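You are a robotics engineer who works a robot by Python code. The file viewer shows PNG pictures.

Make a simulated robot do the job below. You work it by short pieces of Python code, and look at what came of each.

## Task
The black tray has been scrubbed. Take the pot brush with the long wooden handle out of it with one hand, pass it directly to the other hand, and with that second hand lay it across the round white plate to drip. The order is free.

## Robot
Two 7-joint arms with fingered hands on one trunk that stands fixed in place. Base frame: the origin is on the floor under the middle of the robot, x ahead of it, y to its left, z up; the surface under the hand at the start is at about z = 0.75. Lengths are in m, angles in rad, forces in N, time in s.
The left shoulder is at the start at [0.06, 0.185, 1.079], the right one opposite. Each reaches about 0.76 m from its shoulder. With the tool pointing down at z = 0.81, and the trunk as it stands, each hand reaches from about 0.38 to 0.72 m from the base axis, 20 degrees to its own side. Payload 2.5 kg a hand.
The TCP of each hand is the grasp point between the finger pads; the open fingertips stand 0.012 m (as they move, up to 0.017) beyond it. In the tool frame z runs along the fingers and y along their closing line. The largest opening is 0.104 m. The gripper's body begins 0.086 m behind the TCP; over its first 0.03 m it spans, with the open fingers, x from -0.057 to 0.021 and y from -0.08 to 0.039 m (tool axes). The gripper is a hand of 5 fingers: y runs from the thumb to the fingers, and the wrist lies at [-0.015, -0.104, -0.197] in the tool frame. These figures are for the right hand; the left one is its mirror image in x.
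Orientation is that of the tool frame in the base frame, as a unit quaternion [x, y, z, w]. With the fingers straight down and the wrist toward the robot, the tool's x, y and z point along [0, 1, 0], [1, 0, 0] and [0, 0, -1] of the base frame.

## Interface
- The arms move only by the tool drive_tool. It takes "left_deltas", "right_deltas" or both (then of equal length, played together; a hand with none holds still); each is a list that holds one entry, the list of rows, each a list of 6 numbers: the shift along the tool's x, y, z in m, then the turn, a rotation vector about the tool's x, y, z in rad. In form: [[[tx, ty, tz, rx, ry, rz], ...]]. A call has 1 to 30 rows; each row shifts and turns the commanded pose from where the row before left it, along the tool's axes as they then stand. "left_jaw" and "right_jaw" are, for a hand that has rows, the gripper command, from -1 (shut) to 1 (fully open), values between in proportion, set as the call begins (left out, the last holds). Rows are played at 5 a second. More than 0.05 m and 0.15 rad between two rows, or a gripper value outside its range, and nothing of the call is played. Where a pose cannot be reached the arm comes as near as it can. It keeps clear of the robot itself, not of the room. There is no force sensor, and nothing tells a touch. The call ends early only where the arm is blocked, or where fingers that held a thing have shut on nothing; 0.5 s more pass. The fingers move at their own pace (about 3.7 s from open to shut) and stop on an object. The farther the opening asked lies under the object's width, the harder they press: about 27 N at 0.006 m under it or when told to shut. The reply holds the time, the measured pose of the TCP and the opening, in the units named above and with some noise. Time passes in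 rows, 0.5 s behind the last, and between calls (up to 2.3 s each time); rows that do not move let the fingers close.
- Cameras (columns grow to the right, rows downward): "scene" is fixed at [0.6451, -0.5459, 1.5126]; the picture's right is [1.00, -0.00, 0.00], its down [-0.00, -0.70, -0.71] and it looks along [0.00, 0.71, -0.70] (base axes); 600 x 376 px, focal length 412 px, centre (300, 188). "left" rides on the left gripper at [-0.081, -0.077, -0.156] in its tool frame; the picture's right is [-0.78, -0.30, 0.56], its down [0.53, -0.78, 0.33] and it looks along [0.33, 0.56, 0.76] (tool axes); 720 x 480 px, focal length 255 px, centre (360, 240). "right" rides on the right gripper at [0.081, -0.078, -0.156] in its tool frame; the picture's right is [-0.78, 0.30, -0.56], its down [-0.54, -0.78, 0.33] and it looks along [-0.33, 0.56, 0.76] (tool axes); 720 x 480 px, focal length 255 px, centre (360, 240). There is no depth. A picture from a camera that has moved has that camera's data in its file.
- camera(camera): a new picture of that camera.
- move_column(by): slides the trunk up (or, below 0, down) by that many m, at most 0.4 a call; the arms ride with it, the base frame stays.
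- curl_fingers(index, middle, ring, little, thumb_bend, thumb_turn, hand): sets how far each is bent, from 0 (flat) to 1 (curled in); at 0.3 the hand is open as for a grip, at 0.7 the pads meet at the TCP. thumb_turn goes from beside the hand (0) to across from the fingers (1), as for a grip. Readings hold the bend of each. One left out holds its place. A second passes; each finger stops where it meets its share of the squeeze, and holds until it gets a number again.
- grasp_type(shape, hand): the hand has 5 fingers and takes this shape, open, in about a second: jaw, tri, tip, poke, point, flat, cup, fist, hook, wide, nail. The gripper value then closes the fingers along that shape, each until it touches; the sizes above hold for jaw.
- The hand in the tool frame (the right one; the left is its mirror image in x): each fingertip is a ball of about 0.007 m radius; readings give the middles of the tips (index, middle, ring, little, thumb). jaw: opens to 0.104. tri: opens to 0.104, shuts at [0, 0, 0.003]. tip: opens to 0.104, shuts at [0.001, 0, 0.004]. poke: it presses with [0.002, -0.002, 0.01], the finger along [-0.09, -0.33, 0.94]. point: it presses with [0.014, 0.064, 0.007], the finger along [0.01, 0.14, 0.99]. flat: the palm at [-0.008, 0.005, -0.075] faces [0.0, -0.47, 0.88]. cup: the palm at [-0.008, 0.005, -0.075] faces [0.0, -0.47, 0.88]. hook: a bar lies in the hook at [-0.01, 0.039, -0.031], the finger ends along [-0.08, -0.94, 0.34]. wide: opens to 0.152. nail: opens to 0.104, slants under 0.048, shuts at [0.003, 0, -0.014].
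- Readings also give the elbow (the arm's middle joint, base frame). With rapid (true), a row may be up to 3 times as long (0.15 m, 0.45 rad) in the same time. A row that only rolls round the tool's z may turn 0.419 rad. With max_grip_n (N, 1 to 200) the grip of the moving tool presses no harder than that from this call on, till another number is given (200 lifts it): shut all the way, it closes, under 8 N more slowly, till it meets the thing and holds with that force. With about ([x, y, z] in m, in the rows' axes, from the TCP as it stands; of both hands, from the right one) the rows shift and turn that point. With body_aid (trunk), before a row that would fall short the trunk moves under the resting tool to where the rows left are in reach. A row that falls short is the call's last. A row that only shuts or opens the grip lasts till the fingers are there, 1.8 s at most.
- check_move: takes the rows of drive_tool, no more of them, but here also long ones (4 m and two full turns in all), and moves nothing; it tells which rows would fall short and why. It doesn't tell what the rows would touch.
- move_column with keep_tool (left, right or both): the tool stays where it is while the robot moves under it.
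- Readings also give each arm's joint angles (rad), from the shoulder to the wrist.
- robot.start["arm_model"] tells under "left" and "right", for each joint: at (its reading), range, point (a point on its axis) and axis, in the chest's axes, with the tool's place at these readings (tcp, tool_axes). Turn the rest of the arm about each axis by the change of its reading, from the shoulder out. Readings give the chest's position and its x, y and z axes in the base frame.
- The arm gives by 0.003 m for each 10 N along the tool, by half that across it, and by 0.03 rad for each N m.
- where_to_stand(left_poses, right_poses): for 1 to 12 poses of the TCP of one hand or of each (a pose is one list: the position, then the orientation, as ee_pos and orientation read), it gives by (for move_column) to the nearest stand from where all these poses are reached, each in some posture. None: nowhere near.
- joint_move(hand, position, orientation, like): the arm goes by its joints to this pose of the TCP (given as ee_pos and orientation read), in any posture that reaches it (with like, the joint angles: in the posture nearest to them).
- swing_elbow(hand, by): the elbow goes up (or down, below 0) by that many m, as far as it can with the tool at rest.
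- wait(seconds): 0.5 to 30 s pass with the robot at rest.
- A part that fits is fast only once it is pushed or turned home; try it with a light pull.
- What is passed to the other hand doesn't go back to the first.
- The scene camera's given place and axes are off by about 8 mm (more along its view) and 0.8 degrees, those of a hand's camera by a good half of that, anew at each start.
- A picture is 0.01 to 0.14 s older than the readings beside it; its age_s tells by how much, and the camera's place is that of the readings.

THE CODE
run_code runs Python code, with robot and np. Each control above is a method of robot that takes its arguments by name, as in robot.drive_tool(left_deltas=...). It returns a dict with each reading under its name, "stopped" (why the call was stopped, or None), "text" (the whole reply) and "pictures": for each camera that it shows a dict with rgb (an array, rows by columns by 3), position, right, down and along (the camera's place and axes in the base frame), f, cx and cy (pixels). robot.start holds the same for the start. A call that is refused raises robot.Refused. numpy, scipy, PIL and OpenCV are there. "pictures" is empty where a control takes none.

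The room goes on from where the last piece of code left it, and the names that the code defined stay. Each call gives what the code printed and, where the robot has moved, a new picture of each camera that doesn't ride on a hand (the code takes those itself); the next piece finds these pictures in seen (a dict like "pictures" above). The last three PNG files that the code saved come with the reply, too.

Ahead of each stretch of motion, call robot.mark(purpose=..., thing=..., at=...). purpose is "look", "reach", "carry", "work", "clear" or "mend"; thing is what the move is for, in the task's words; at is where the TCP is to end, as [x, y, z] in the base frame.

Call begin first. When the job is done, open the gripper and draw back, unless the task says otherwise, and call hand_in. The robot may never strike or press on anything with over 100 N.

Request:
begin()

```text
The code runs in /workdir/runs/start0.
time: 0.0
left_ee_pos: [0.4384, 0.3012, 1.0431]
left_orientation: [0.707, 0.707, 0.0, 0.0]
left_width: 0.1038
left_shape: jaw
left_bend: [0.3, 0.3, 0.3, 0.3, 0.3, 0.97]
left_fingertips: [[-0.0058, 0.0578, 0.0038], [0.0108, 0.0596, 0.0043], [0.0275, 0.0598, 0.0004], [0.0434, 0.0575, -0.019], [0.001, -0.0587, 0.0017]]
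left_joint angles: [1.131, 0.993, -0.288, 1.888, 1.143, -1.957, 0.459]
left_elbow: [0.2053, 0.4089, 1.0289]
right_ee_pos: [0.5266, -0.0668, 0.9735]
right_orientation: [0.707, 0.708, 0.0, 0.0]
right_width: 0.1035
right_shape: jaw
right_bend: [0.3, 0.3, 0.3, 0.3, 0.3, 0.97]
right_fingertips: [[0.0059, 0.0582, 0.0027], [-0.0112, 0.0595, 0.0033], [-0.0281, 0.0592, -0.0006], [-0.0426, 0.0569, -0.0192], [-0.0002, -0.0594, 0.002]]
right_joint angles: [1.372, 0.414, -0.958, 1.658, 0.819, -1.766, 0.922]
right_elbow: [0.3107, -0.2805, 1.0425]
trunk travel left (down, up): [-0.474, 0.466]
chest position: [-0.0001, -0.0001, 1.0792]
chest axes: [[1.0, -0.0002, 0.0], [0.0002, 1.0, 0.0], [0.0, 0.0, 1.0]]
at 0 s; pictures: scene
```

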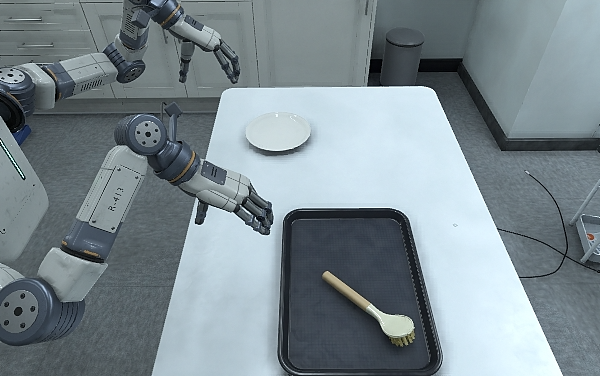

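```python
from PIL import Image
import json
print(robot.start.keys())
print(json.dumps(robot.start["arm_model"],default=lambda o:o.tolist()))
def save(p,name,scale=1,box=None):
    im=Image.fromarray(np.array(p['rgb']).astype(np.uint8))
    if box: im=im.crop(box)
    if scale!=1: im=im.resize((int(im.width*scale),int(im.height*scale)),Image.LANCZOS)
    im.save(name)
P={}
for c in ['scene','left','right']:
    r=robot.camera(camera=c)
    P[c]=r['pictures'][c]
    print(c,{k:v for k,v in P[c].items() if k!='rgb'})
save(P['scene'],'s.png',5,(260,190,460,376))
save(P['left'],'l.png',1.5)
save(P['right'],'r.png',1.5)
```

```text
dict_keys(['stopped', 'text', 'time', 'left_ee_pos', 'left_orientation', 'left_width', 'left_shape', 'left_bend', 'left_fingertips', 'left_joint angles', 'left_elbow', 'right_ee_pos', 'right_orientation', 'right_width', 'right_shape', 'right_bend', 'right_fingertips', 'right_joint angles', 'right_elbow', 'trunk travel left (down, up)', 'chest position', 'chest axes', 'pictures', 'arm_model'])
{"left": {"at": [1.13045, 0.99292, -0.28815, 1.8888, 1.14249, -1.95599, 0.45815], "range": [[-1.15192, 2.96706], [-0.40143, 2.56563], [-2.56563, 2.56563], [0.03491, 2.51327], [-2.86234, 2.86234], [-2.00713, 2.00713], [-3.00197, 3.00197]], "point": [[0.06, 0.1262, 0.0], [0.06, 0.185, 0.0], [0.1, 0.2528, -0.0189], [0.2059, 0.408, -0.0476], [0.2557, 0.3889, 0.0194], [0.3331, 0.3166, 0.1609], [0.3662, 0.3165, 0.1169]], "axis": [[0.0, -1.0, 0.0], [0.4263, 0.0, 0.9046], [-0.4942, -0.8376, 0.2329], [0.6053, -0.5238, -0.5993], [-0.4382, 0.4093, -0.8003], [-0.3531, -0.8971, -0.2655], [-0.6014, 0.0003, 0.7989]], "slides": [false, false, false, false, false, false, false], "tcp": [0.4375, 0.3015, -0.0364], "tool_axes": [[-0.0003, 1.0, -0.0006], [1.0, 0.0003, -0.0005], [-0.0005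, -0.0006, -1.0]]}, "right": {"at": [1.37165, 0.41399, -0.95836, 1.65806, 0.81891, -1.76662, 0.92136], "range": [[-1.15192, 2.96706], [-0.40143, 2.56563], [-2.56563, 2.56563], [0.03491, 2.51327], [-2.86234, 2.86234], [-2.00713, 2.00713], [-3.00197, 3.00197]], "point": [[0.06, -0.1262, 0.0], [0.06, -0.185, 0.0], [0.1327, -0.2176, -0.0147], [0.311, -0.2786, -0.0389], [0.3593, -0.2203, 0.001], [0.4223, -0.0822, 0.0915], [0.4554, -0.0821, 0.0476]], "axis": [[0.0, -1.0, 0.0], [-0.1978, 0.0, -0.9803], [0.8975, -0.4022, -0.1811], [-0.0648, -0.5263, 0.8478], [0.3563, 0.7814, 0.5123], [0.6365, -0.6044, 0.4791], [0.6016, 0.0003, -0.7988]], "slides": [false, false, false, false, false, false, false], "tcp": [0.5267, -0.0671, -0.1057], "tool_axes": [[-0.0005, 1.0, 0.0], [1.0, 0.0005, -0.0003], [-0.0003, 0.0, -1.0]]}}
scene {'position': array([ 0.6451, -0.5459,  1.5126]), 'right': array([ 1.    , -0.0045,  0.    ]), 'down': array([-0.0032, -0.701 , -0.7132]), 'along': array([ 0.0032,  0.7132, -0.701 ]), 'f': 412.4, 'cx': 300.0, 'cy': 188.0, 'age_s': 0.03}
left {'position': array([0.3596, 0.221 , 1.1993]), 'right': array([-0.2961, -0.7767, -0.5561]), 'down': array([-0.7763,  0.5348, -0.3336]), 'along': array([ 0.5564,  0.3329, -0.7613]), 'f': 254.9, 'cx': 360.0, 'cy': 240.0, 'age_s': 0.044}
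right {'position': array([0.4496, 0.0133, 1.1293]), 'right': array([ 0.2975, -0.776 ,  0.5561]), 'down': array([-0.777 , -0.5353, -0.3314]), 'along': array([ 0.5549, -0.3336, -0.7622]), 'f': 254.9, 'cx': 360.0, 'cy': 240.0, 'age_s': 0.05}
at 0 s; pictures: s.png, l.png, r.png
```

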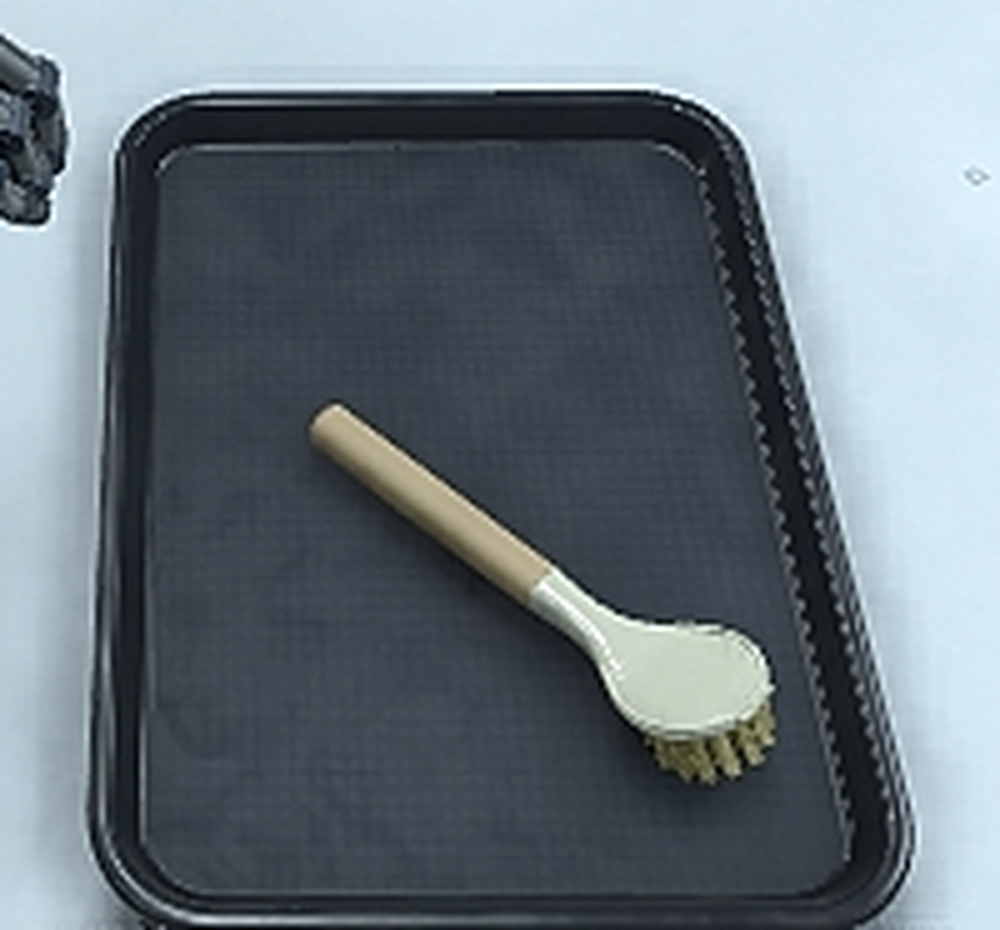

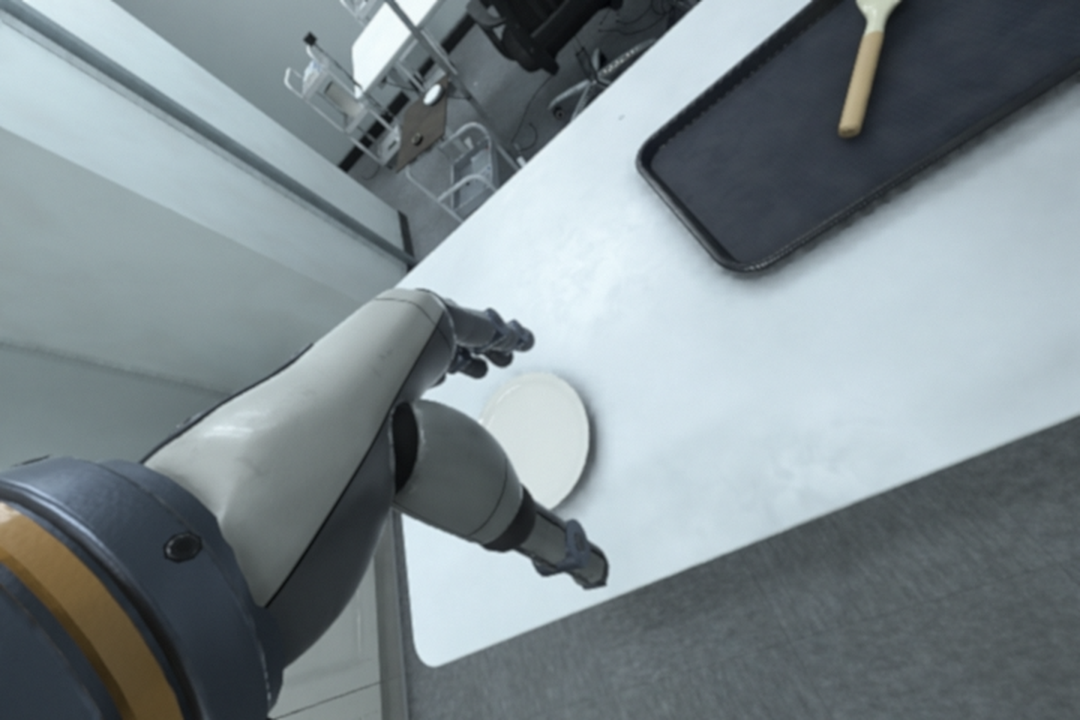

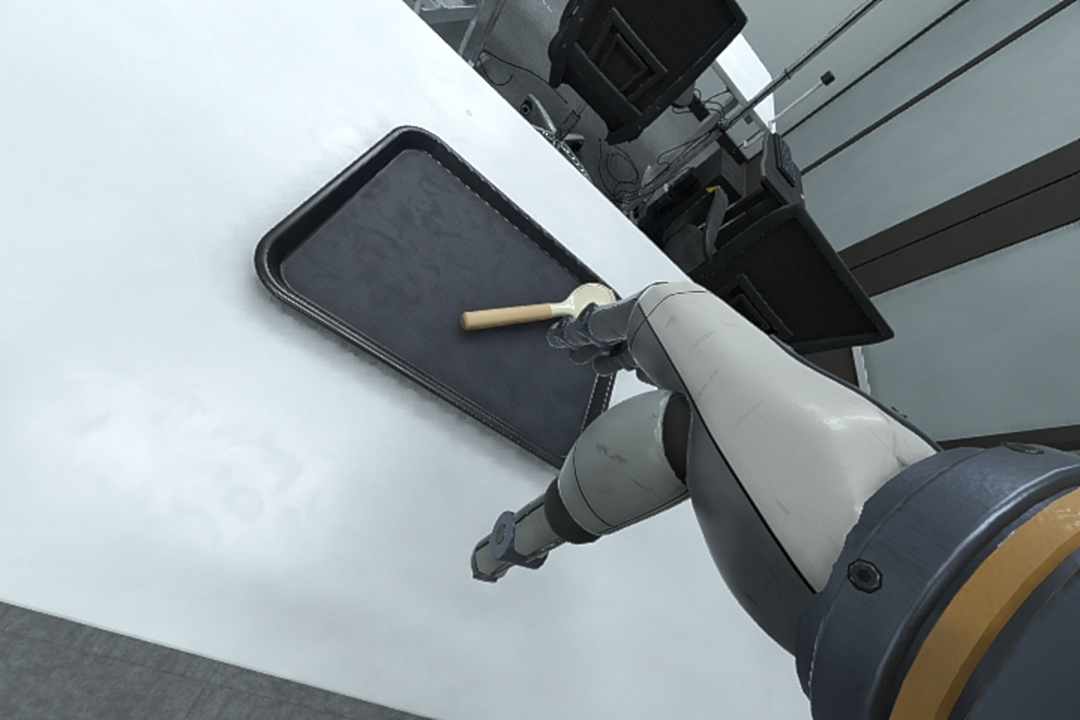

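```python
save(P['scene'],'s.png',10,(310,255,430,355))
save(P['left'],'l.png',9,(530,0,630,100))
save(P['right'],'r.png',8,(295,170,425,250))
```

```text
at 0 s; pictures: s.png, l.png, r.png
```

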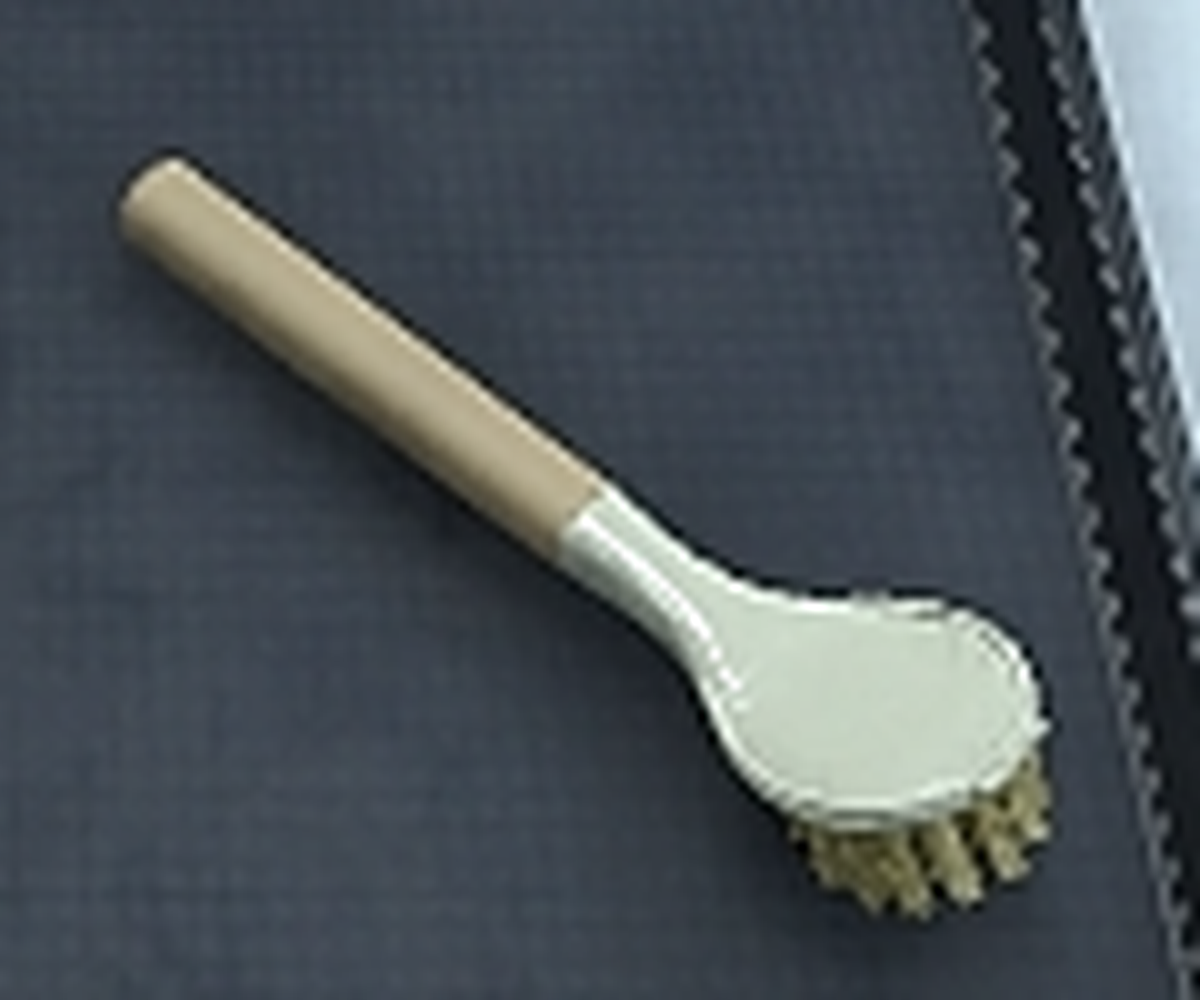

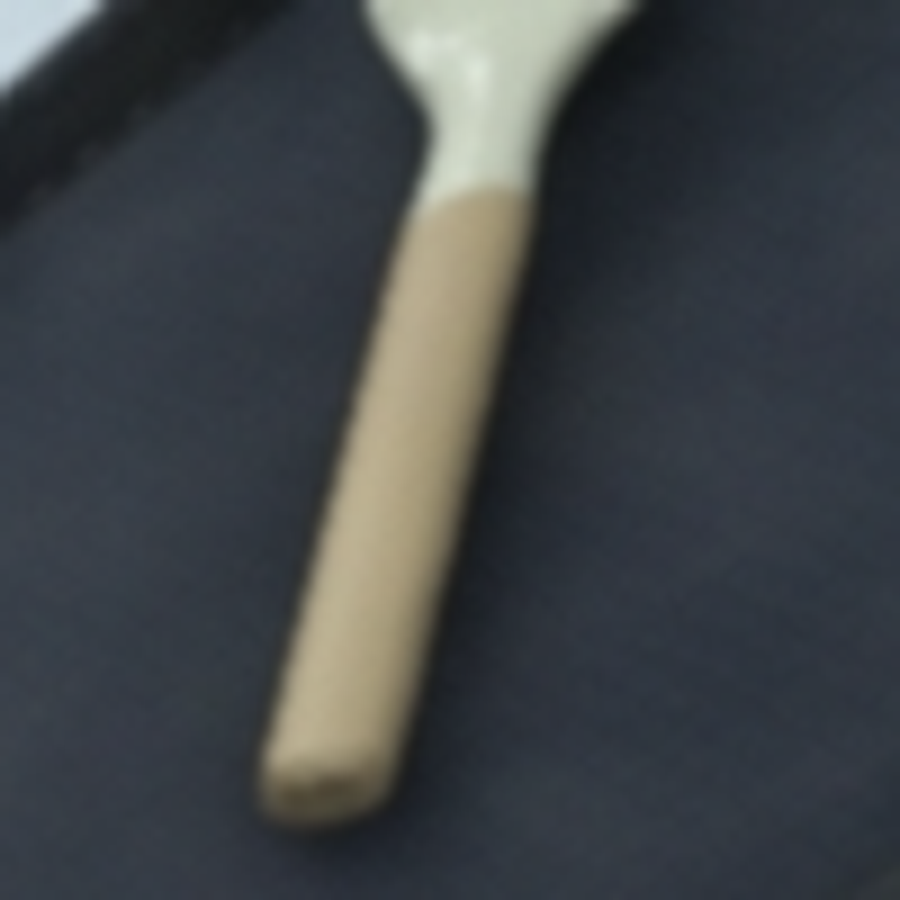

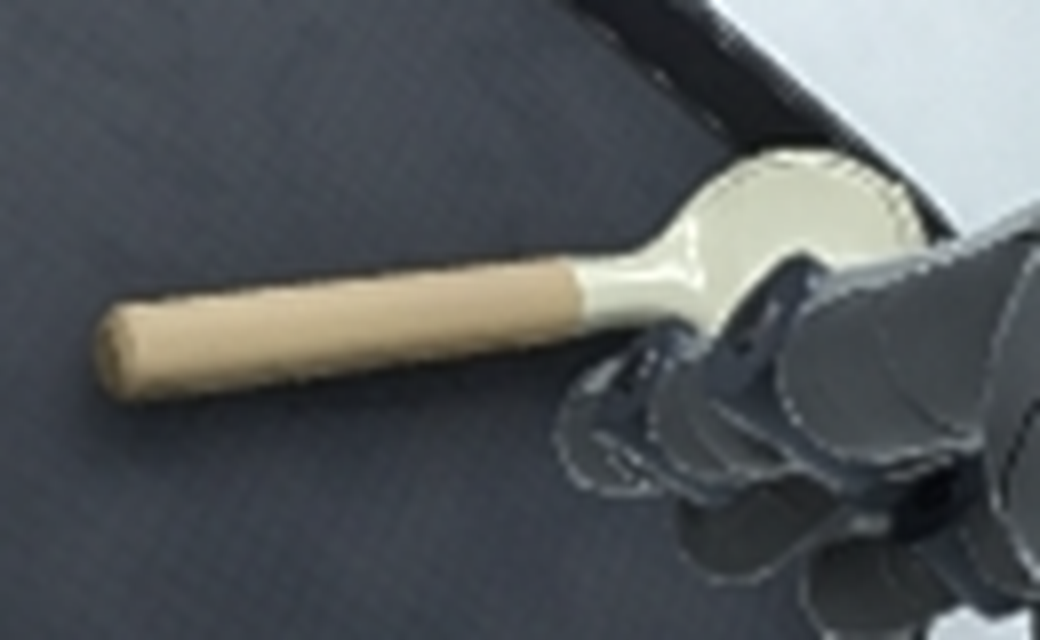

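```python
from scipy.spatial.transform import Rotation as Rot
np.set_printoptions(precision=4,suppress=True)
def ray(p,u,v):
    d=np.array(p['along'])+np.array(p['right'])*(u-p['cx'])/p['f']+np.array(p['down'])*(v-p['cy'])/p['f']
    return np.array(p['position']),d/np.linalg.norm(d)
def onz(p,u,v,z):
    o,d=ray(p,u,v); return o+d*(z-o[2])/d[2]
def proj(p,X):
    d=np.asarray(X)-p['position']; z=d@p['along']
    return np.stack([p['cx']+p['f']*(d@p['right'])/z,p['cy']+p['f']*(d@p['down'])/z],-1)
def tri(obs):
    A=np.zeros((3,3));b=np.zeros(3);R=[]
    for p,u,v in obs:
        o,d=ray(p,u,v);M=np.eye(3)-np.outer(d,d);A+=M;b+=M@o;R.append((M,o))
    X=np.linalg.solve(A,b)
    return X,[round(float(np.linalg.norm(M@(X-o))),4) for M,o in R]
S,L,Rr=P['scene'],P['left'],P['right']
end=[(S,310+15.0,255+19.3),(L,530+325/9,785/9),(Rr,295+115/8,170+353/8)]
fer=[(S,310+58.3,255+52.7),(L,530+474/9,212/9),(Rr,295+572/8,170+297/8)]
print(tri(end),tri(fer))
print(tri(end[1:]),tri(fer[1:]))
head=[(S,310+88,255+70.5),(Rr,295+800/8,170+250/8)]
print(tri(head))
# speck on the table
save(S,'s.png',8,(225,95,335,170))
save(L,'l.png',7,(300,230,420,360))
save(S,'s2.png',3)
print(tri([(S,455.3,225.3),(L,621/1.5,118/1.5),(Rr,470/1.5,113/1.5)]))
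```

```text
(array([ 0.7006, -0.0442,  0.7606]), [0.0008, 0.0025, 0.0029]) (array([ 0.7822, -0.1311,  0.7741]), [0.0009, 0.0008, 0.0016])
(array([ 0.6933, -0.0403,  0.7706]), [0.0016, 0.0016]) (array([ 0.7773, -0.1276,  0.7795]), [0.0007, 0.0007])
(array([ 0.8296, -0.1779,  0.7908]), [0.0002, 0.0002])
(array([1.0264, 0.1035, 0.7495]), [0.0033, 0.0032, 0.005])
at 0 s; pictures: s.png, l.png, s2.png
```

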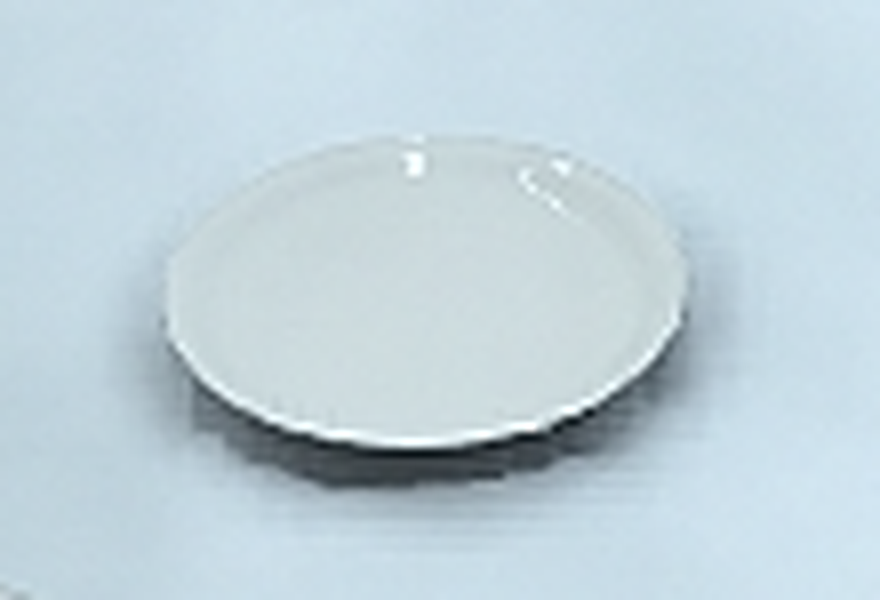

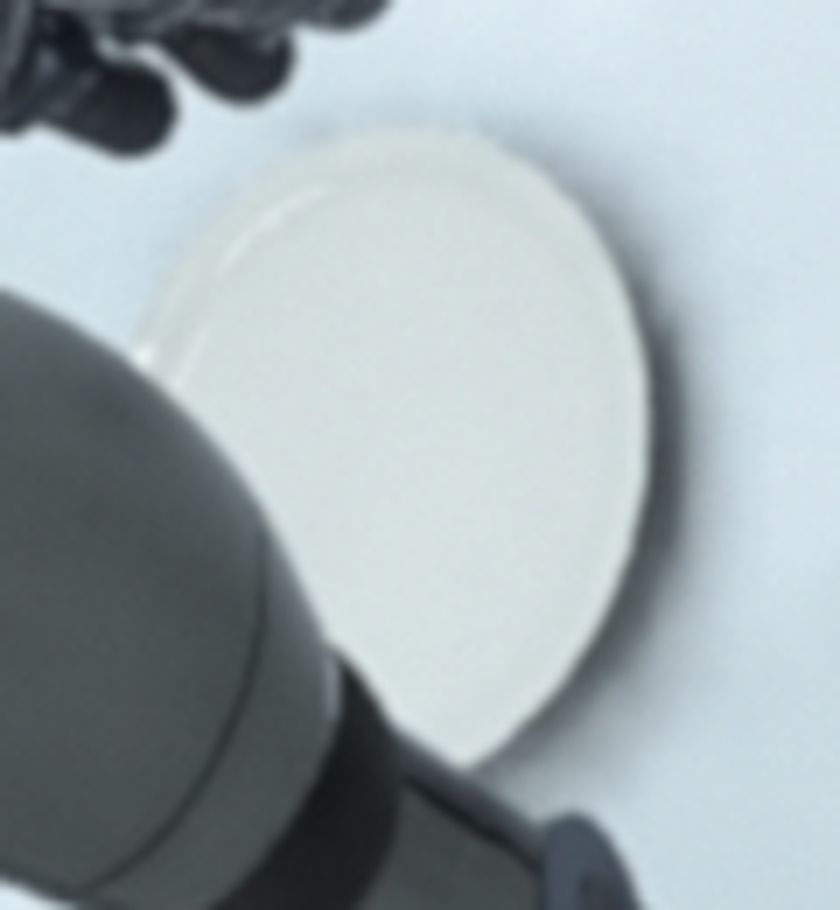

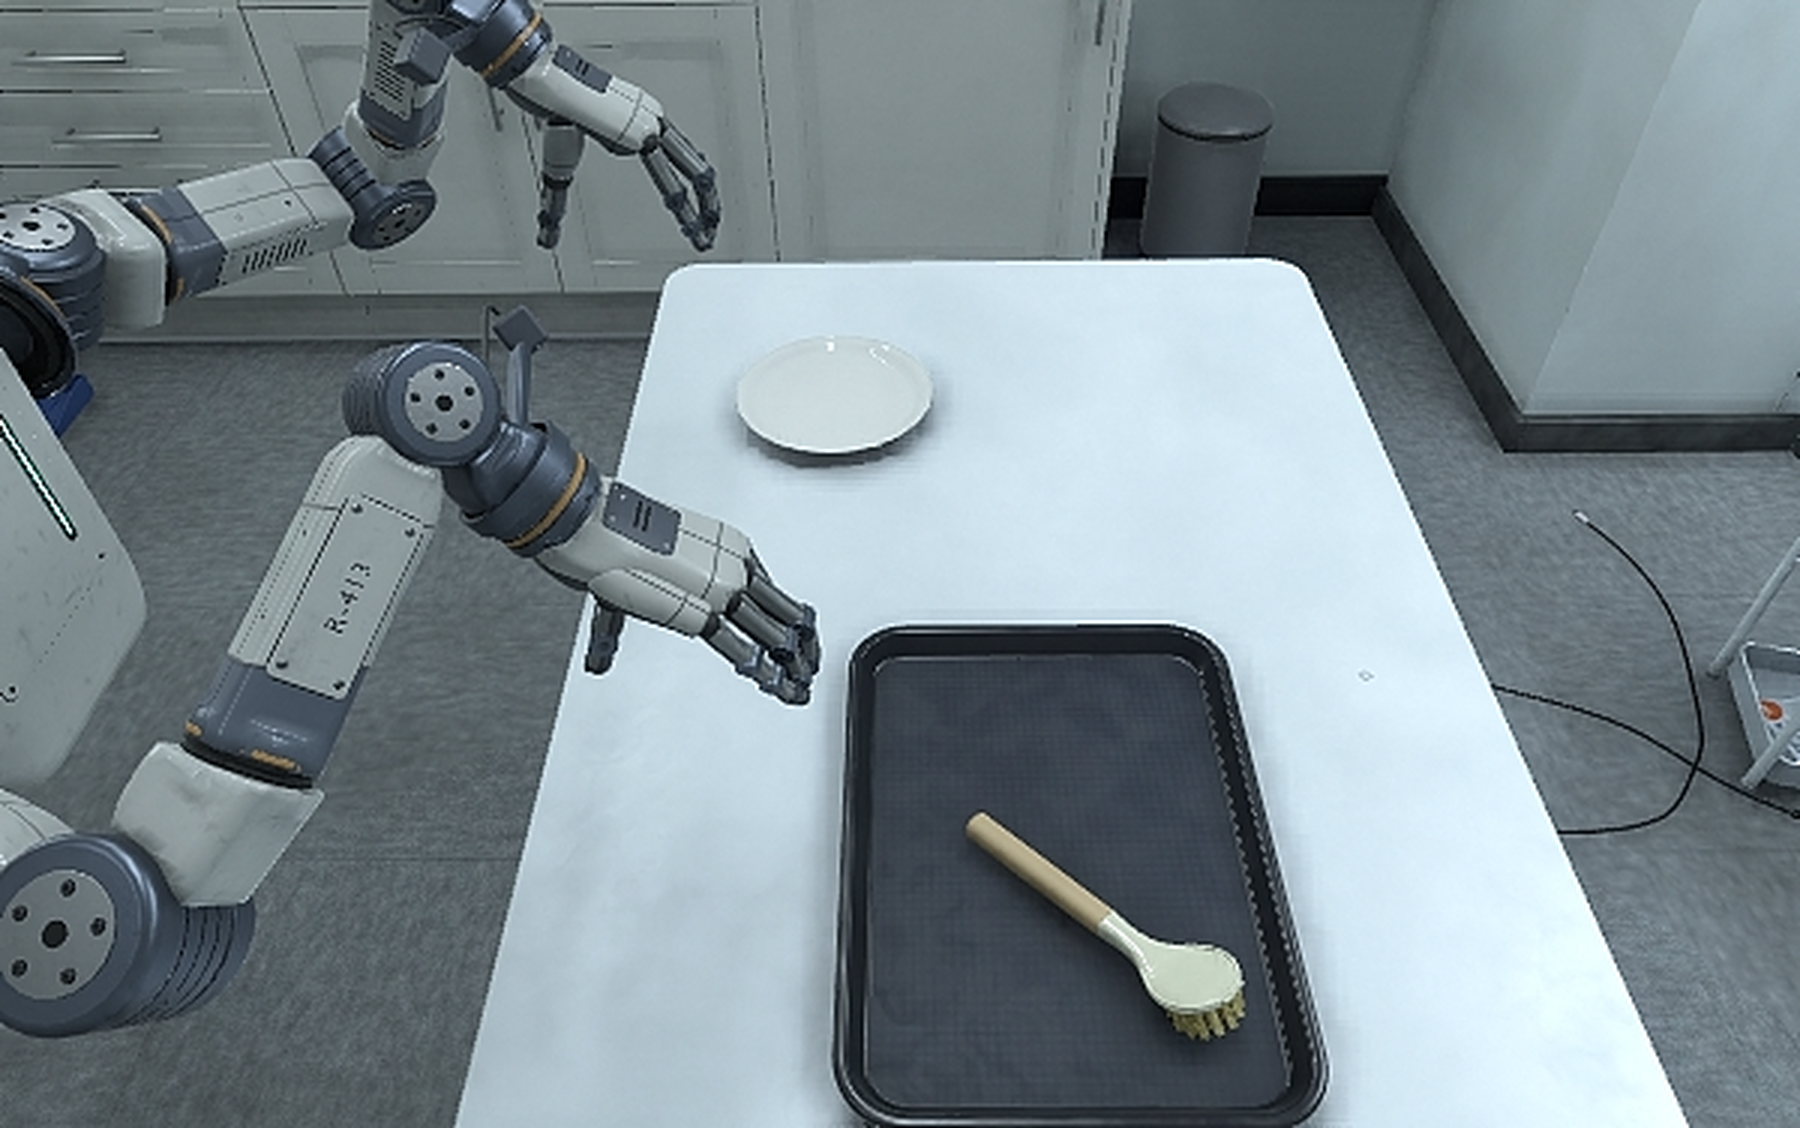

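```python
from scipy.optimize import least_squares
sp=[(225+u/8,95+v/8) for u,v in [(165,300),(200,385),(300,432),(420,449),(550,424),(650,362),(688,290),(650,208),(550,152),(430,134),(300,160),(205,222)]]
lp=[(300+u/7,230+v/7) for u,v in [(135,350),(200,245),(300,160),(410,127),(520,155),(600,240),(650,400),(635,550),(570,675),(475,762)]]
def res(x):
    return [np.linalg.norm(onz(p,u,v,x[2])[:2]-x[:2])-x[3] for p,pts in ((S,sp),(L,lp)) for u,v in pts]
o=least_squares(res,[0.58,0.44,0.77,0.1]);print('plate',o.x,np.abs(o.fun).max())
for u,v in [(153,376),(222,95),(233,88),(425,86),(436,94),(562,376)]: print('table',onz(S,u,v,0.75))
for u,v in [(283.5,222),(277.5,350),(300,208),(390,208),(410,225),(443,355)]: print('tray',onz(S,u,v,0.775))
AM=robot.start['arm_model']
def fk(h,q,cz):
    m=AM[h];R=np.eye(3);t=np.zeros(3);pts=[]
    for i in range(7):
        p=np.array(m['point'][i]);a=np.array(m['axis'][i]);a=a/np.linalg.norm(a)
        pts.append(R@p+t+[0,0,cz])
        Ri=Rot.from_rotvec(a*(q[i]-m['at'][i])).as_matrix()
        t=R@(p-Ri@p)+t;R=R@Ri
    return R@np.array(m['tcp'])+t+[0,0,cz],R@np.array(m['tool_axes']).T,np.array(pts)
for q4 in [0.035,0.1,0.2,0.3,0.4,0.5,0.6,0.8]:
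    q=list(AM['right']['at']);q[3]=q4;_,_,pts=fk('right',q,0);print(q4,np.linalg.norm(pts[5]-pts[1]))
R0=np.array([[0,1,0],[1,0,0],[0,0,-1.]]).T
def ori(psi,th,ph):
    # yaw psi; ph leans the wrist to tool +x; th leans the wrist to tool -y
    return Rot.from_euler('z',psi,degrees=True).as_matrix()@R0@Rot.from_euler('y',-ph,degrees=True).as_matrix()@Rot.from_euler('x',-th,degrees=True).as_matrix()
E=np.array([0.699,-0.043,0.763]);F=np.array([0.781,-0.130,0.777]);a=(F-E)/np.linalg.norm(F-E);print(a)
def pose(p,R): return list(map(float,p))+list(map(float,Rot.from_matrix(R).as_quat()))
for s in [0.03,0.04,0.06]:
  for psi,th,ph in [(43,15,15),(43,20,15),(43,20,20),(43,25,15),(35,15,15),(35,20,12),(30,15,12),(30,20,12),(30,25,15)]:
    R=ori(psi,th,ph);p=E+a*s+[0,0,0.003];w=p+R@[-0.015,-0.104,-0.197]
    r=robot.where_to_stand(right_poses=[pose(p,R)])
    print(s,psi,th,ph,w,round(np.linalg.norm(w[:2]-[0.06,-0.185]),4),r['text'][:100].replace('\n',' '))
```

```text
plate [0.5832 0.4798 0.7524 0.1003] 0.0044120998179146415
table [ 0.3815 -0.2522  0.75  ]
table [0.3836 0.6854 0.75  ]
table [0.4162 0.7306 0.75  ]
table [1.0915 0.7409 0.75  ]
table [1.1177 0.6884 0.75  ]
table [ 1.1185 -0.2555  0.75  ]
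tray [0.6091 0.0905 0.775 ]
tray [ 0.6055 -0.2166  0.775 ]
tray [0.6482 0.1352 0.775 ]
tray [0.867  0.1342 0.775 ]
tray [0.9051 0.08   0.775 ]
tray [ 0.9049 -0.2271  0.775 ]
0.035 0.5305043276285123
0.1 0.5312231367364121
0.2 0.5312337511501981
0.3 0.5299170282967114
0.4 0.5272762628188554
0.5 0.5233180624243124
0.6 0.5180523315720049
0.8 0.5036542254137584
[ 0.6812 -0.7228  0.1163]
0.03 43 15 15 [ 0.5897 -0.1476  0.9312] 0.531 by: None
0.03 43 20 15 [ 0.5822 -0.1596  0.9178] 0.5228 by: None
0.03 43 20 20 [ 0.5734 -0.1502  0.9151] 0.5146 by: None
0.03 43 25 15 [ 0.5757 -0.1709  0.9034] 0.5159 by: None
0.03 35 15 15 [ 0.5794 -0.1288  0.9312] 0.5225 by: None
0.03 35 20 12 [ 0.5748 -0.1459  0.9189] 0.5163 by: None
0.03 30 15 12 [ 0.5786 -0.1237  0.9324] 0.5222 by: None
0.03 30 20 12 [ 0.5682 -0.133   0.9189] 0.5109 by: None
0.03 30 25 15 [ 0.5555 -0.1358  0.9034] 0.498 by: -0.2
0.04 43 15 15 [ 0.5965 -0.1549  0.9323] 0.5374 by: None
0.04 43 20 15 [ 0.589  -0.1668  0.919 ] 0.5293 by: None
0.04 43 20 20 [ 0.5802 -0.1574  0.9163] 0.521 by: None
0.04 43 25 15 [ 0.5825 -0.1781  0.9045] 0.5226 by: None
0.04 35 15 15 [ 0.5863 -0.136   0.9323] 0.5285 by: None
0.04 35 20 12 [ 0.5816 -0.1532  0.9201] 0.5226 by: None
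0.04 30 15 12 [ 0.5854 -0.1309  0.9336] 0.5282 by: None
0.04 30 20 12 [ 0.5751 -0.1402  0.9201] 0.517 by: None
0.04 30 25 15 [ 0.5623 -0.143   0.9045] 0.5041 by: -0.2
0.06 43 15 15 [ 0.6102 -0.1693  0.9347] 0.5504 by: None
0.06 43 20 15 [ 0.6026 -0.1813  0.9213] 0.5426 by: None
0.06 43 20 20 [ 0.5939 -0.1719  0.9186] 0.534 by: None
0.06 43 25 15 [ 0.5962 -0.1925  0.9069] 0.5362 by: None
0.06 35 15 15 [ 0.5999 -0.1505  0.9347] 0.541 by: None
0.06 35 20 12 [ 0.5952 -0.1676  0.9224] 0.5355 by: None
0.06 30 15 12 [ 0.5991 -0.1454  0.9359] 0.5405 by: None
0.06 30 20 12 [ 0.5887 -0.1547  0.9224] 0.5295 by: None
0.06 30 25 15 [ 0.576  -0.1575  0.9069] 0.5167 by: None
at 0 s; pictures: scene
```

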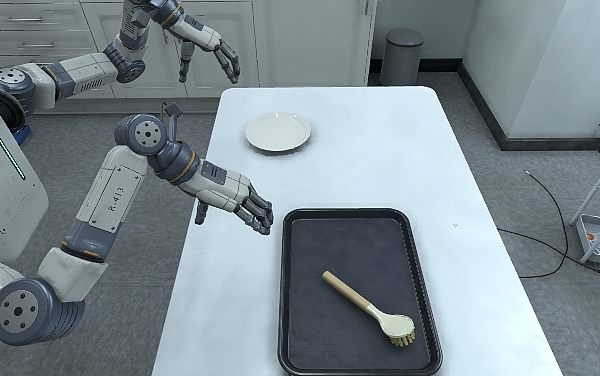

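```python
st=robot.start
cur={h:(np.array(st[h+'_ee_pos']),Rot.from_quat(st[h+'_orientation']).as_matrix()) for h in ['left','right']}
def delta(A,B):
    return list(map(float,A[1].T@(B[0]-A[0])))+list(map(float,Rot.from_matrix(A[1].T@B[1]).as_rotvec()))
for s,psi,th,ph in [(0.03,43,15,15),(0.04,30,15,12),(0.03,43,20,15),(0.03,43,20,20),(0.03,30,20,12),(0.04,30,25,15)]:
    R=ori(psi,th,ph);p=E+a*s+[0,0,0.003+0.16];w=p+R@[-0.015,-0.104,-0.197]
    r=robot.check_move(right_deltas=[[delta(cur['right'],(p,R))]])
    print(s,psi,th,ph,round(np.linalg.norm(w-[0.06,-0.185,1.079]),4),{k:v for k,v in r.items() if k!='pictures'})
```

```text
0.03 43 15 15 0.5312 {'stopped': None, 'text': 'every row is in reach\nright fingertips at the last pose, as now bent (base frame): [[0.755, -0.02, 0.939], [0.767, -0.031, 0.943], [0.777, -0.043, 0.951], [0.779, -0.055, 0.972], [0.681, -0.107, 0.913]]', 'every row is in reach': '', 'right fingertips at the last pose, as now bent (base frame)': [[0.755, -0.02, 0.939], [0.767, -0.031, 0.943], [0.777, -0.043, 0.951], [0.779, -0.055, 0.972], [0.681, -0.107, 0.913]]}
0.04 30 15 12 0.5284 {'stopped': None, 'text': 'every row is in reach\nright fingertips at the last pose, as now bent (base frame): [[0.771, -0.037, 0.941], [0.781, -0.051, 0.944], [0.788, -0.065, 0.951], [0.787, -0.078, 0.972], [0.679, -0.104, 0.914]]', 'every row is in reach': '', 'right fingertips at the last pose, as now bent (base frame)': [[0.771, -0.037, 0.941], [0.781, -0.051, 0.944], [0.788, -0.065, 0.951], [0.787, -0.078, 0.972], [0.679, -0.104, 0.914]]}
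0.03 43 20 15 0.5228 {'stopped': None, 'text': 'every row is in reach\nright fingertips at the last pose, as now bent (base frame): [[0.753, -0.02, 0.944], [0.765, -0.031, 0.948], [0.775, -0.043, 0.956], [0.776, -0.056, 0.976], [0.683, -0.107, 0.908]]', 'every row is in reach': '', 'right fingertips at the last pose, as now bent (base frame)': [[0.753, -0.02, 0.944], [0.765, -0.031, 0.948], [0.775, -0.043, 0.956], [0.776, -0.056, 0.976], [0.683, -0.107, 0.908]]}
0.03 43 20 20 0.5146 {'stopped': None, 'text': 'every row is in reach\nright fingertips at the last pose, as now bent (base frame): [[0.752, -0.019, 0.943], [0.764, -0.03, 0.948], [0.773, -0.042, 0.958], [0.773, -0.053, 0.979], [0.685, -0.108, 0.909]]', 'every row is in reach': '', 'right fingertips at the last pose, as now bent (base frame)': [[0.752, -0.019, 0.943], [0.764, -0.03, 0.948], [0.773, -0.042, 0.958], [0.773, -0.053, 0.979], [0.685, -0.108, 0.909]]}
0.03 30 20 12 0.5109 {'stopped': None, 'text': 'every row is in reach\nright fingertips at the last pose, as now bent (base frame): [[0.763, -0.029, 0.945], [0.772, -0.043, 0.948], [0.779, -0.058, 0.955], [0.777, -0.071, 0.975], [0.674, -0.097, 0.908]]', 'every row is in reach': '', 'right fingertips at the last pose, as now bent (base frame)': [[0.763, -0.029, 0.945], [0.772, -0.043, 0.948], [0.779, -0.058, 0.955], [0.777, -0.071, 0.975], [0.674, -0.097, 0.908]]}
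0.04 30 25 15 0.5043 {'stopped': None, 'text': 'every row is in reach\nright fingertips at the last pose, as now bent (base frame): [[0.767, -0.036, 0.95], [0.777, -0.049, 0.954], [0.783, -0.064, 0.962], [0.78, -0.077, 0.981], [0.684, -0.105, 0.905]]', 'every row is in reach': '', 'right fingertips at the last pose, as now bent (base frame)': [[0.767, -0.036, 0.95], [0.777, -0.049, 0.954], [0.783, -0.064, 0.962], [0.78, -0.077, 0.981], [0.684, -0.105, 0.905]]}
at 0 s; pictures: scene
```

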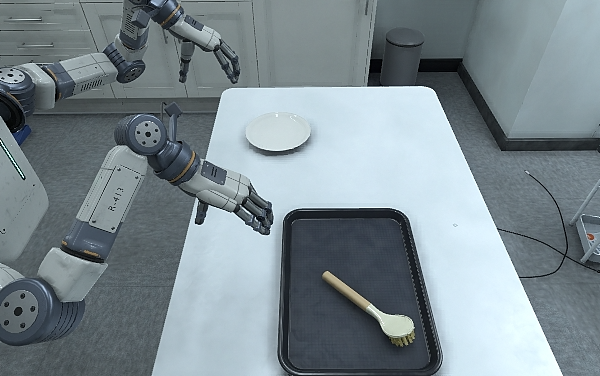

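```python
def ik(h,p,R,cz,q0,w=0.003):
    rg=np.array(AM[h]['range']);q0=np.clip(np.array(q0,float),rg[:,0]+1e-3,rg[:,1]-1e-3)
    def f(q):
        pp,RR,_=fk(h,q,cz)
        return np.r_[pp-p,0.3*Rot.from_matrix(R.T@RR).as_rotvec(),w*(q-q0)]
    o=least_squares(f,q0,bounds=(rg[:,0],rg[:,1]))
    return o.x,np.linalg.norm(o.fun[:6])
def interp(A,B,t):
    return A[0]+(B[0]-A[0])*t, A[1]@Rot.from_rotvec(Rot.from_matrix(A[1].T@B[1]).as_rotvec()*t).as_matrix()
def track(h,A,B,cz,q,n=10):
    e=0
    for t in np.linspace(0,1,n+1)[1:]:
        q,ee=ik(h,*interp(A,B,t),cz,q);e=max(e,ee)
    return q,e
G=(E+a*0.032+[0,0,0.005],ori(36,17,14))
print('wrist dist',np.linalg.norm((G[0]+G[1]@[-0.015,-0.104,-0.197])-[0.06,-0.185,0.96]))
up=(G[0]+[0,0,0.16],G[1])
qr,e=track('right',cur['right'],up,1.079,st['right_joint angles']);print(qr,e)
for cz,z in [(0.96,0.85),(1.079,0.88)]:
  for x,y in [(0.46,0.03),(0.42,0.05),(0.46,0.08)]:
    HR=(np.array([x,y,z]),ori(83,17,8));HL=(np.array([x+0.08,y,z]),ori(-90,12,10))
    q,e=track('right',(G[0]+[0,0,cz-0.96+0.04],G[1]),HR,cz,qr);print(cz,x,y,'R',q,round(e,4),fk('right',q,cz)[2][3])
    q,e=track('left',(cur['left'][0]+[0,0,cz-1.079],cur['left'][1]),HL,cz,st['left_joint angles']);print('    L',q,round(e,4),fk('left',q,cz)[2][3])
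    q,e=track('left',HL,(np.array([0.583,0.45,0.785]),ori(5,12,0)),cz,q);print('    P',q,round(e,4),fk('left',q,cz)[2][3])
```

```text
wrist dist 0.5227771310254944
[ 1.4268  0.1228 -0.9092  0.5409  1.1031 -0.8036 -0.4988] 0.00011294151996682054
0.96 0.46 0.03 R [ 1.1704  0.4919 -0.825   1.6911  1.5585 -1.2297 -0.5135] 0.0 [ 0.2908 -0.2996  0.8771]
    L [ 1.5063  0.0783 -0.5279  0.404   1.4472 -1.7654 -1.1348] 0.0002 [0.3305 0.196  0.9598]
    P [ 0.8525  0.8773 -0.2016  1.1707  0.8883 -1.1563 -0.1134] 0.0001 [0.2052 0.39   0.8591]
0.96 0.42 0.05 R [ 1.1571  0.5055 -0.8614  1.8724  1.4878 -1.1955 -0.3371] 0.0001 [ 0.2882 -0.3024  0.874 ]
    L [ 1.27    0.2545 -0.487   0.9686  1.5334 -1.82   -0.856 ] 0.0 [0.317  0.2439 0.8987]
    P [ 0.8508  0.8719 -0.1918  1.1707  0.8815 -1.1608 -0.1173] 0.0 [0.2057 0.3892 0.8582]
0.96 0.46 0.08 R [ 1.2101  0.3529 -0.8872  1.6312  1.4642 -1.194  -0.4376] 0.0 [ 0.3065 -0.2637  0.8806]
    L [ 1.521   0.1623 -0.5147  0.3654  1.4453 -1.8363 -1.2141] 0.0003 [0.3285 0.2189 0.964 ]
    P [ 0.8535  0.8803 -0.2072  1.1707  0.8922 -1.1538 -0.1112] 0.0001 [0.2048 0.3905 0.8596]
1.079 0.46 0.03 R [ 0.9806  0.53   -0.9     1.6963  1.4931 -1.0698 -0.6497] 0.0 [ 0.267  -0.308   0.9553]
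    L [ 1.318   0.0955 -0.5501  0.4554  1.433  -1.6606 -1.2416] 0.0002 [0.3254 0.2003 1.028 ]
    P [ 0.6385  0.7771 -0.1581  1.0399  0.89   -0.8725 -0.2292] 0.0001 [0.1919 0.372  0.9344]
1.079 0.42 0.05 R [ 0.9604  0.5539 -0.9554  1.8776  1.3875 -1.0256 -0.4662] 0.0001 [ 0.2618 -0.3131  0.952 ]
    L [ 1.087   0.2749 -0.5213  0.9883  1.4962 -1.7061 -0.9972] 0.0 [0.3005 0.2486 0.9722]
    P [ 0.6369  0.7699 -0.1441  1.0399  0.8811 -0.8783 -0.2353] 0.0 [0.1924 0.3708 0.9333]
1.079 0.46 0.08 R [ 1.0248  0.3914 -0.9667  1.6363  1.3928 -1.0378 -0.5579] 0.0 [ 0.2845 -0.2728  0.9559]
    L [ 1.3286  0.1798 -0.5288  0.4232  1.4358 -1.7308 -1.3189] 0.0002 [0.3238 0.2233 1.0316]
    P [ 0.6387  0.7781 -0.1601  1.0398  0.8913 -0.8717 -0.2283] 0.0001 [0.1918 0.3722 0.9345]
at 0 s; pictures: none, as the robot has not moved
```

```python
def ease(n):
    t=np.linspace(0,1,n+1)[1:];return 0.25*t+0.75*(3*t*t-2*t**3)
def line(A,B,n): return [interp(A,B,t) for t in ease(n)]
def rows(A,path):
    out=[]
    for B in path: out.append(delta(A,B));A=B
    return out
def meas(r,h): return np.array(r[h+'_ee_pos']),Rot.from_quat(r[h+'_orientation']).as_matrix()
def show(r,hs=('left','right')):
    print('t',r['time'],'stopped',r['stopped'],'chest',r['chest position'])
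    for h in hs:
        m=meas(r,h)
        print(h,m[0],'err',m[0]-cur[h][0],Rot.from_matrix(cur[h][1].T@m[1]).as_rotvec(),'w',r[h+'_width'],'bend',r[h+'_bend'],'q',r[h+'_joint angles'],'elbow',r[h+'_elbow'])
        print('  tips',r[h+'_fingertips'])
def drive(left=None,right=None,**kw):
    global last
    for h,p in (('left',left),('right',right)):
        if p: kw[h+'_deltas']=[rows(cur[h],p)]
    last=robot.drive_tool(**kw)
    for h,p in (('left',left),('right',right)):
        if p: cur[h]=p[-1]
    show(last,[h for h,p in (('left',left),('right',right)) if p]);return last
def cam(c): return robot.camera(camera=c)['pictures'][c]
up=(G[0]+[0,0,0.165],G[1])
path=line(cur['right'],up,11)
print(robot.check_move(right_deltas=[rows(cur['right'],path)])['text'])
robot.mark(purpose='reach',thing='pot brush',at=list(map(float,G[0])))
r=drive(right=path,right_jaw=-0.15)
print(r['text'])
R1=cam('right');S1=cam('scene');L1=cam('left');r1=r
save(R1,'r.png',2);save(L1,'l.png',1.5)
```

```text
every row is in reach
right fingertips at the last pose, as now bent (base frame): [[0.761, -0.026, 0.949], [0.772, -0.039, 0.952], [0.78, -0.052, 0.96], [0.78, -0.065, 0.981], [0.679, -0.103, 0.918]]
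t 2.7 stopped None chest [-0.0001, -0.0001, 1.0792]
right [ 0.7208 -0.0662  0.9371] err [ 0.     -0.0001  0.0004] [ 0.0034  0.0032 -0.0021] w 0.0428 bend [0.53, 0.53, 0.53, 0.53, 0.53, 1.0] q [1.438, 0.117, -0.899, 0.531, 1.101, -0.817, -0.506] elbow [0.3292, -0.1997, 1.0541]
  tips [[0.0073, 0.0294, 0.0038], [-0.0115, 0.0285, 0.0043], [-0.0278, 0.0302, -0.0002], [-0.0414, 0.0319, -0.0127], [0.0001, -0.0285, 0.0033]]
time: 2.7
left_ee_pos: [0.4384, 0.3012, 1.0432]
left_orientation: [0.707, 0.707, 0.0, 0.0]
left_width: 0.1038
left_shape: jaw
left_bend: [0.3, 0.3, 0.3, 0.3, 0.3, 0.97]
left_fingertips: [[-0.0058, 0.0578, 0.0038], [0.0108, 0.0596, 0.0043], [0.0275, 0.0598, 0.0004], [0.0434, 0.0575, -0.019], [0.001, -0.0587, 0.0017]]
left_joint angles: [1.131, 0.993, -0.288, 1.888, 1.143, -1.957, 0.459]
left_elbow: [0.2078, 0.4083, 1.0348]
right_ee_pos: [0.7208, -0.0662, 0.9371]
right_orientation: [0.429, 0.884, 0.075, 0.172]
right_width: 0.0428
right_shape: jaw
right_bend: [0.53, 0.53, 0.53, 0.53, 0.53, 1.0]
right_fingertips: [[0.0073, 0.0294, 0.0038], [-0.0115, 0.0285, 0.0043], [-0.0278, 0.0302, -0.0002], [-0.0414, 0.0319, -0.0127], [0.0001, -0.0285, 0.0033]]
right_joint angles: [1.438, 0.117, -0.899, 0.531, 1.101, -0.817, -0.506]
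right_elbow: [0.3292, -0.1997, 1.0541]
right joints allow a turn about the tool's z of: [1.222, 0.0]
trunk travel left (down, up): [-0.474, 0.466]
chest position: [-0.0001, -0.0001, 1.0792]
chest axes: [[1.0, 0.0, 0.0], [0.0, 1.0, 0.0], [0.0, 0.0, 1.0]]
at 3 s; pictures: scene, r.png, l.png
```

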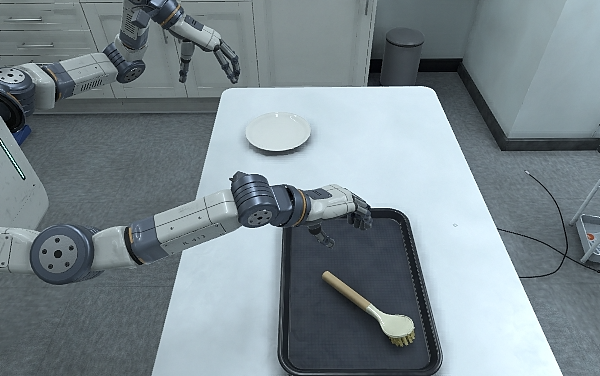

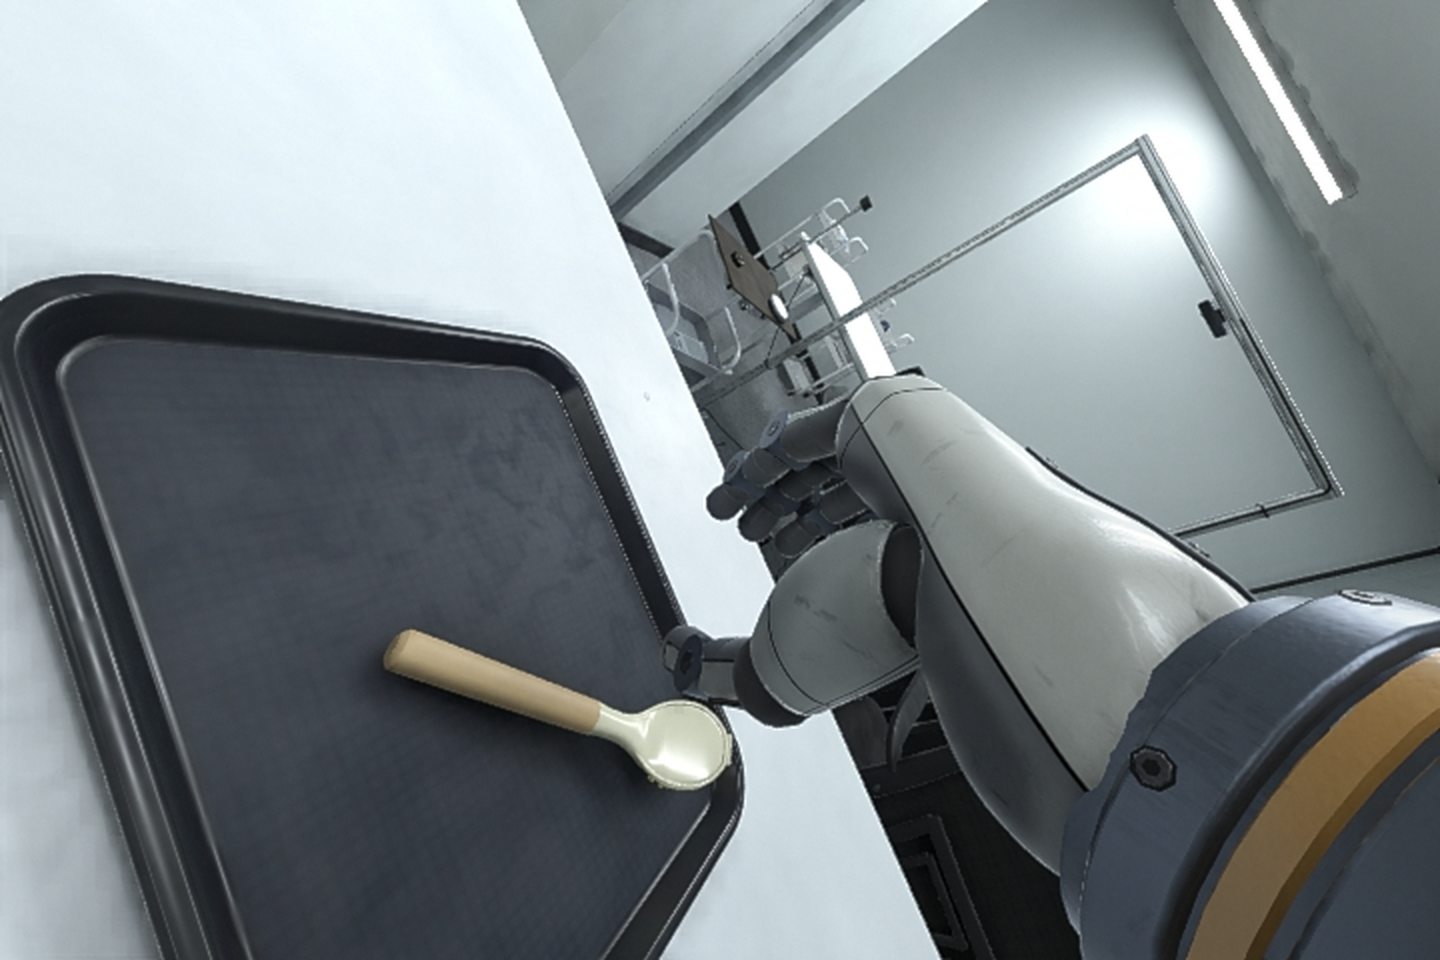

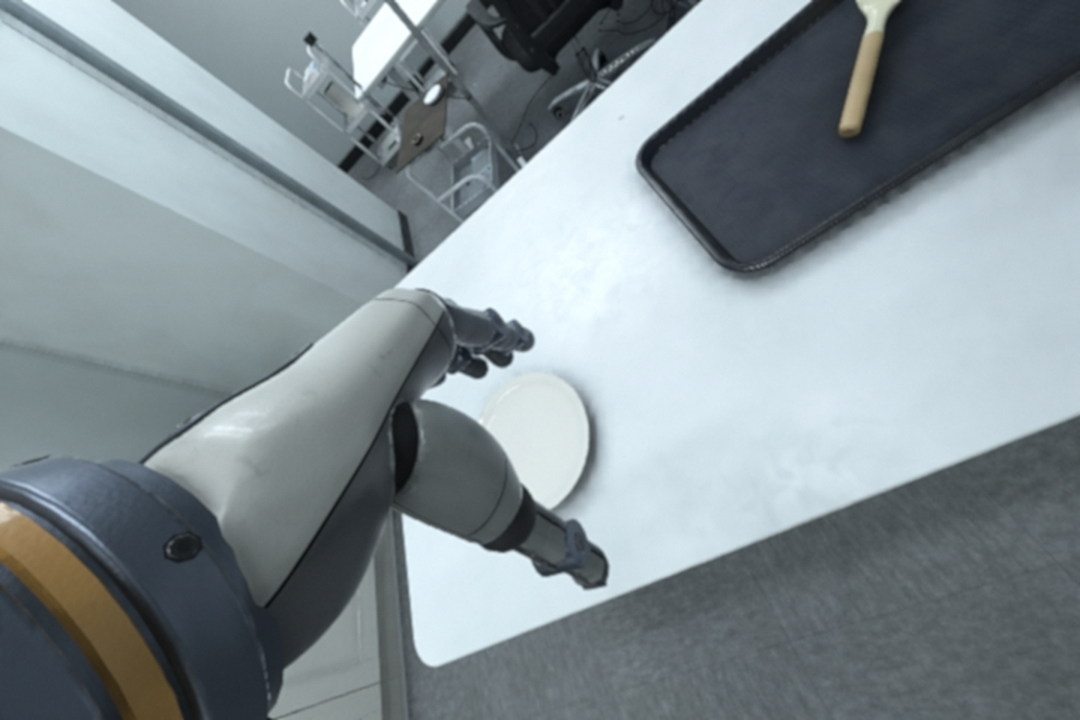

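```python
def column(by):
    global last
    z0=last['chest position'][2]
    last=robot.move_column(by=by)
    dz=last['chest position'][2]-z0
    print('dz',dz)
    for h in cur: cur[h]=(cur[h][0]+[0,0,dz],cur[h][1])
    show(last);return last
r2=column(-0.12)
R2=cam('right');S2=cam('scene');L2=cam('left')
save(R2,'r.png',2);save(L2,'l.png',1.5);save(S2,'s.png',6,(240,215,440,365))
```

```text
dz -0.12099999999999989
t 4.6 stopped None chest [-0.0007, -0.0, 0.9582]
left [0.4375 0.3014 0.922 ] err [-0.0009  0.0002 -0.0001] [-0.0014 -0.0014  0.    ] w 0.1038 bend [0.3, 0.3, 0.3, 0.3, 0.3, 0.97] q [1.141, 0.993, -0.295, 1.885, 1.147, -1.957, 0.459] elbow [0.2048, 0.4059, 0.9133]
  tips [[-0.0058, 0.0578, 0.0038], [0.0108, 0.0596, 0.0043], [0.0275, 0.0598, 0.0004], [0.0434, 0.0575, -0.019], [0.001, -0.0587, 0.0017]]
right [ 0.72   -0.0675  0.8166] err [-0.0008 -0.0014  0.0009] [ 0.0015  0.0037 -0.0009] w 0.0428 bend [0.53, 0.53, 0.53, 0.53, 0.53, 1.0] q [1.445, 0.127, -0.934, 0.539, 1.127, -0.812, -0.492] elbow [0.3301, -0.2032, 0.938]
  tips [[0.0073, 0.0294, 0.0038], [-0.0115, 0.0285, 0.0043], [-0.0278, 0.0302, -0.0002], [-0.0414, 0.0319, -0.0127], [0.0001, -0.0285, 0.0033]]
at 5 s; pictures: scene, r.png, l.png, s.png
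```

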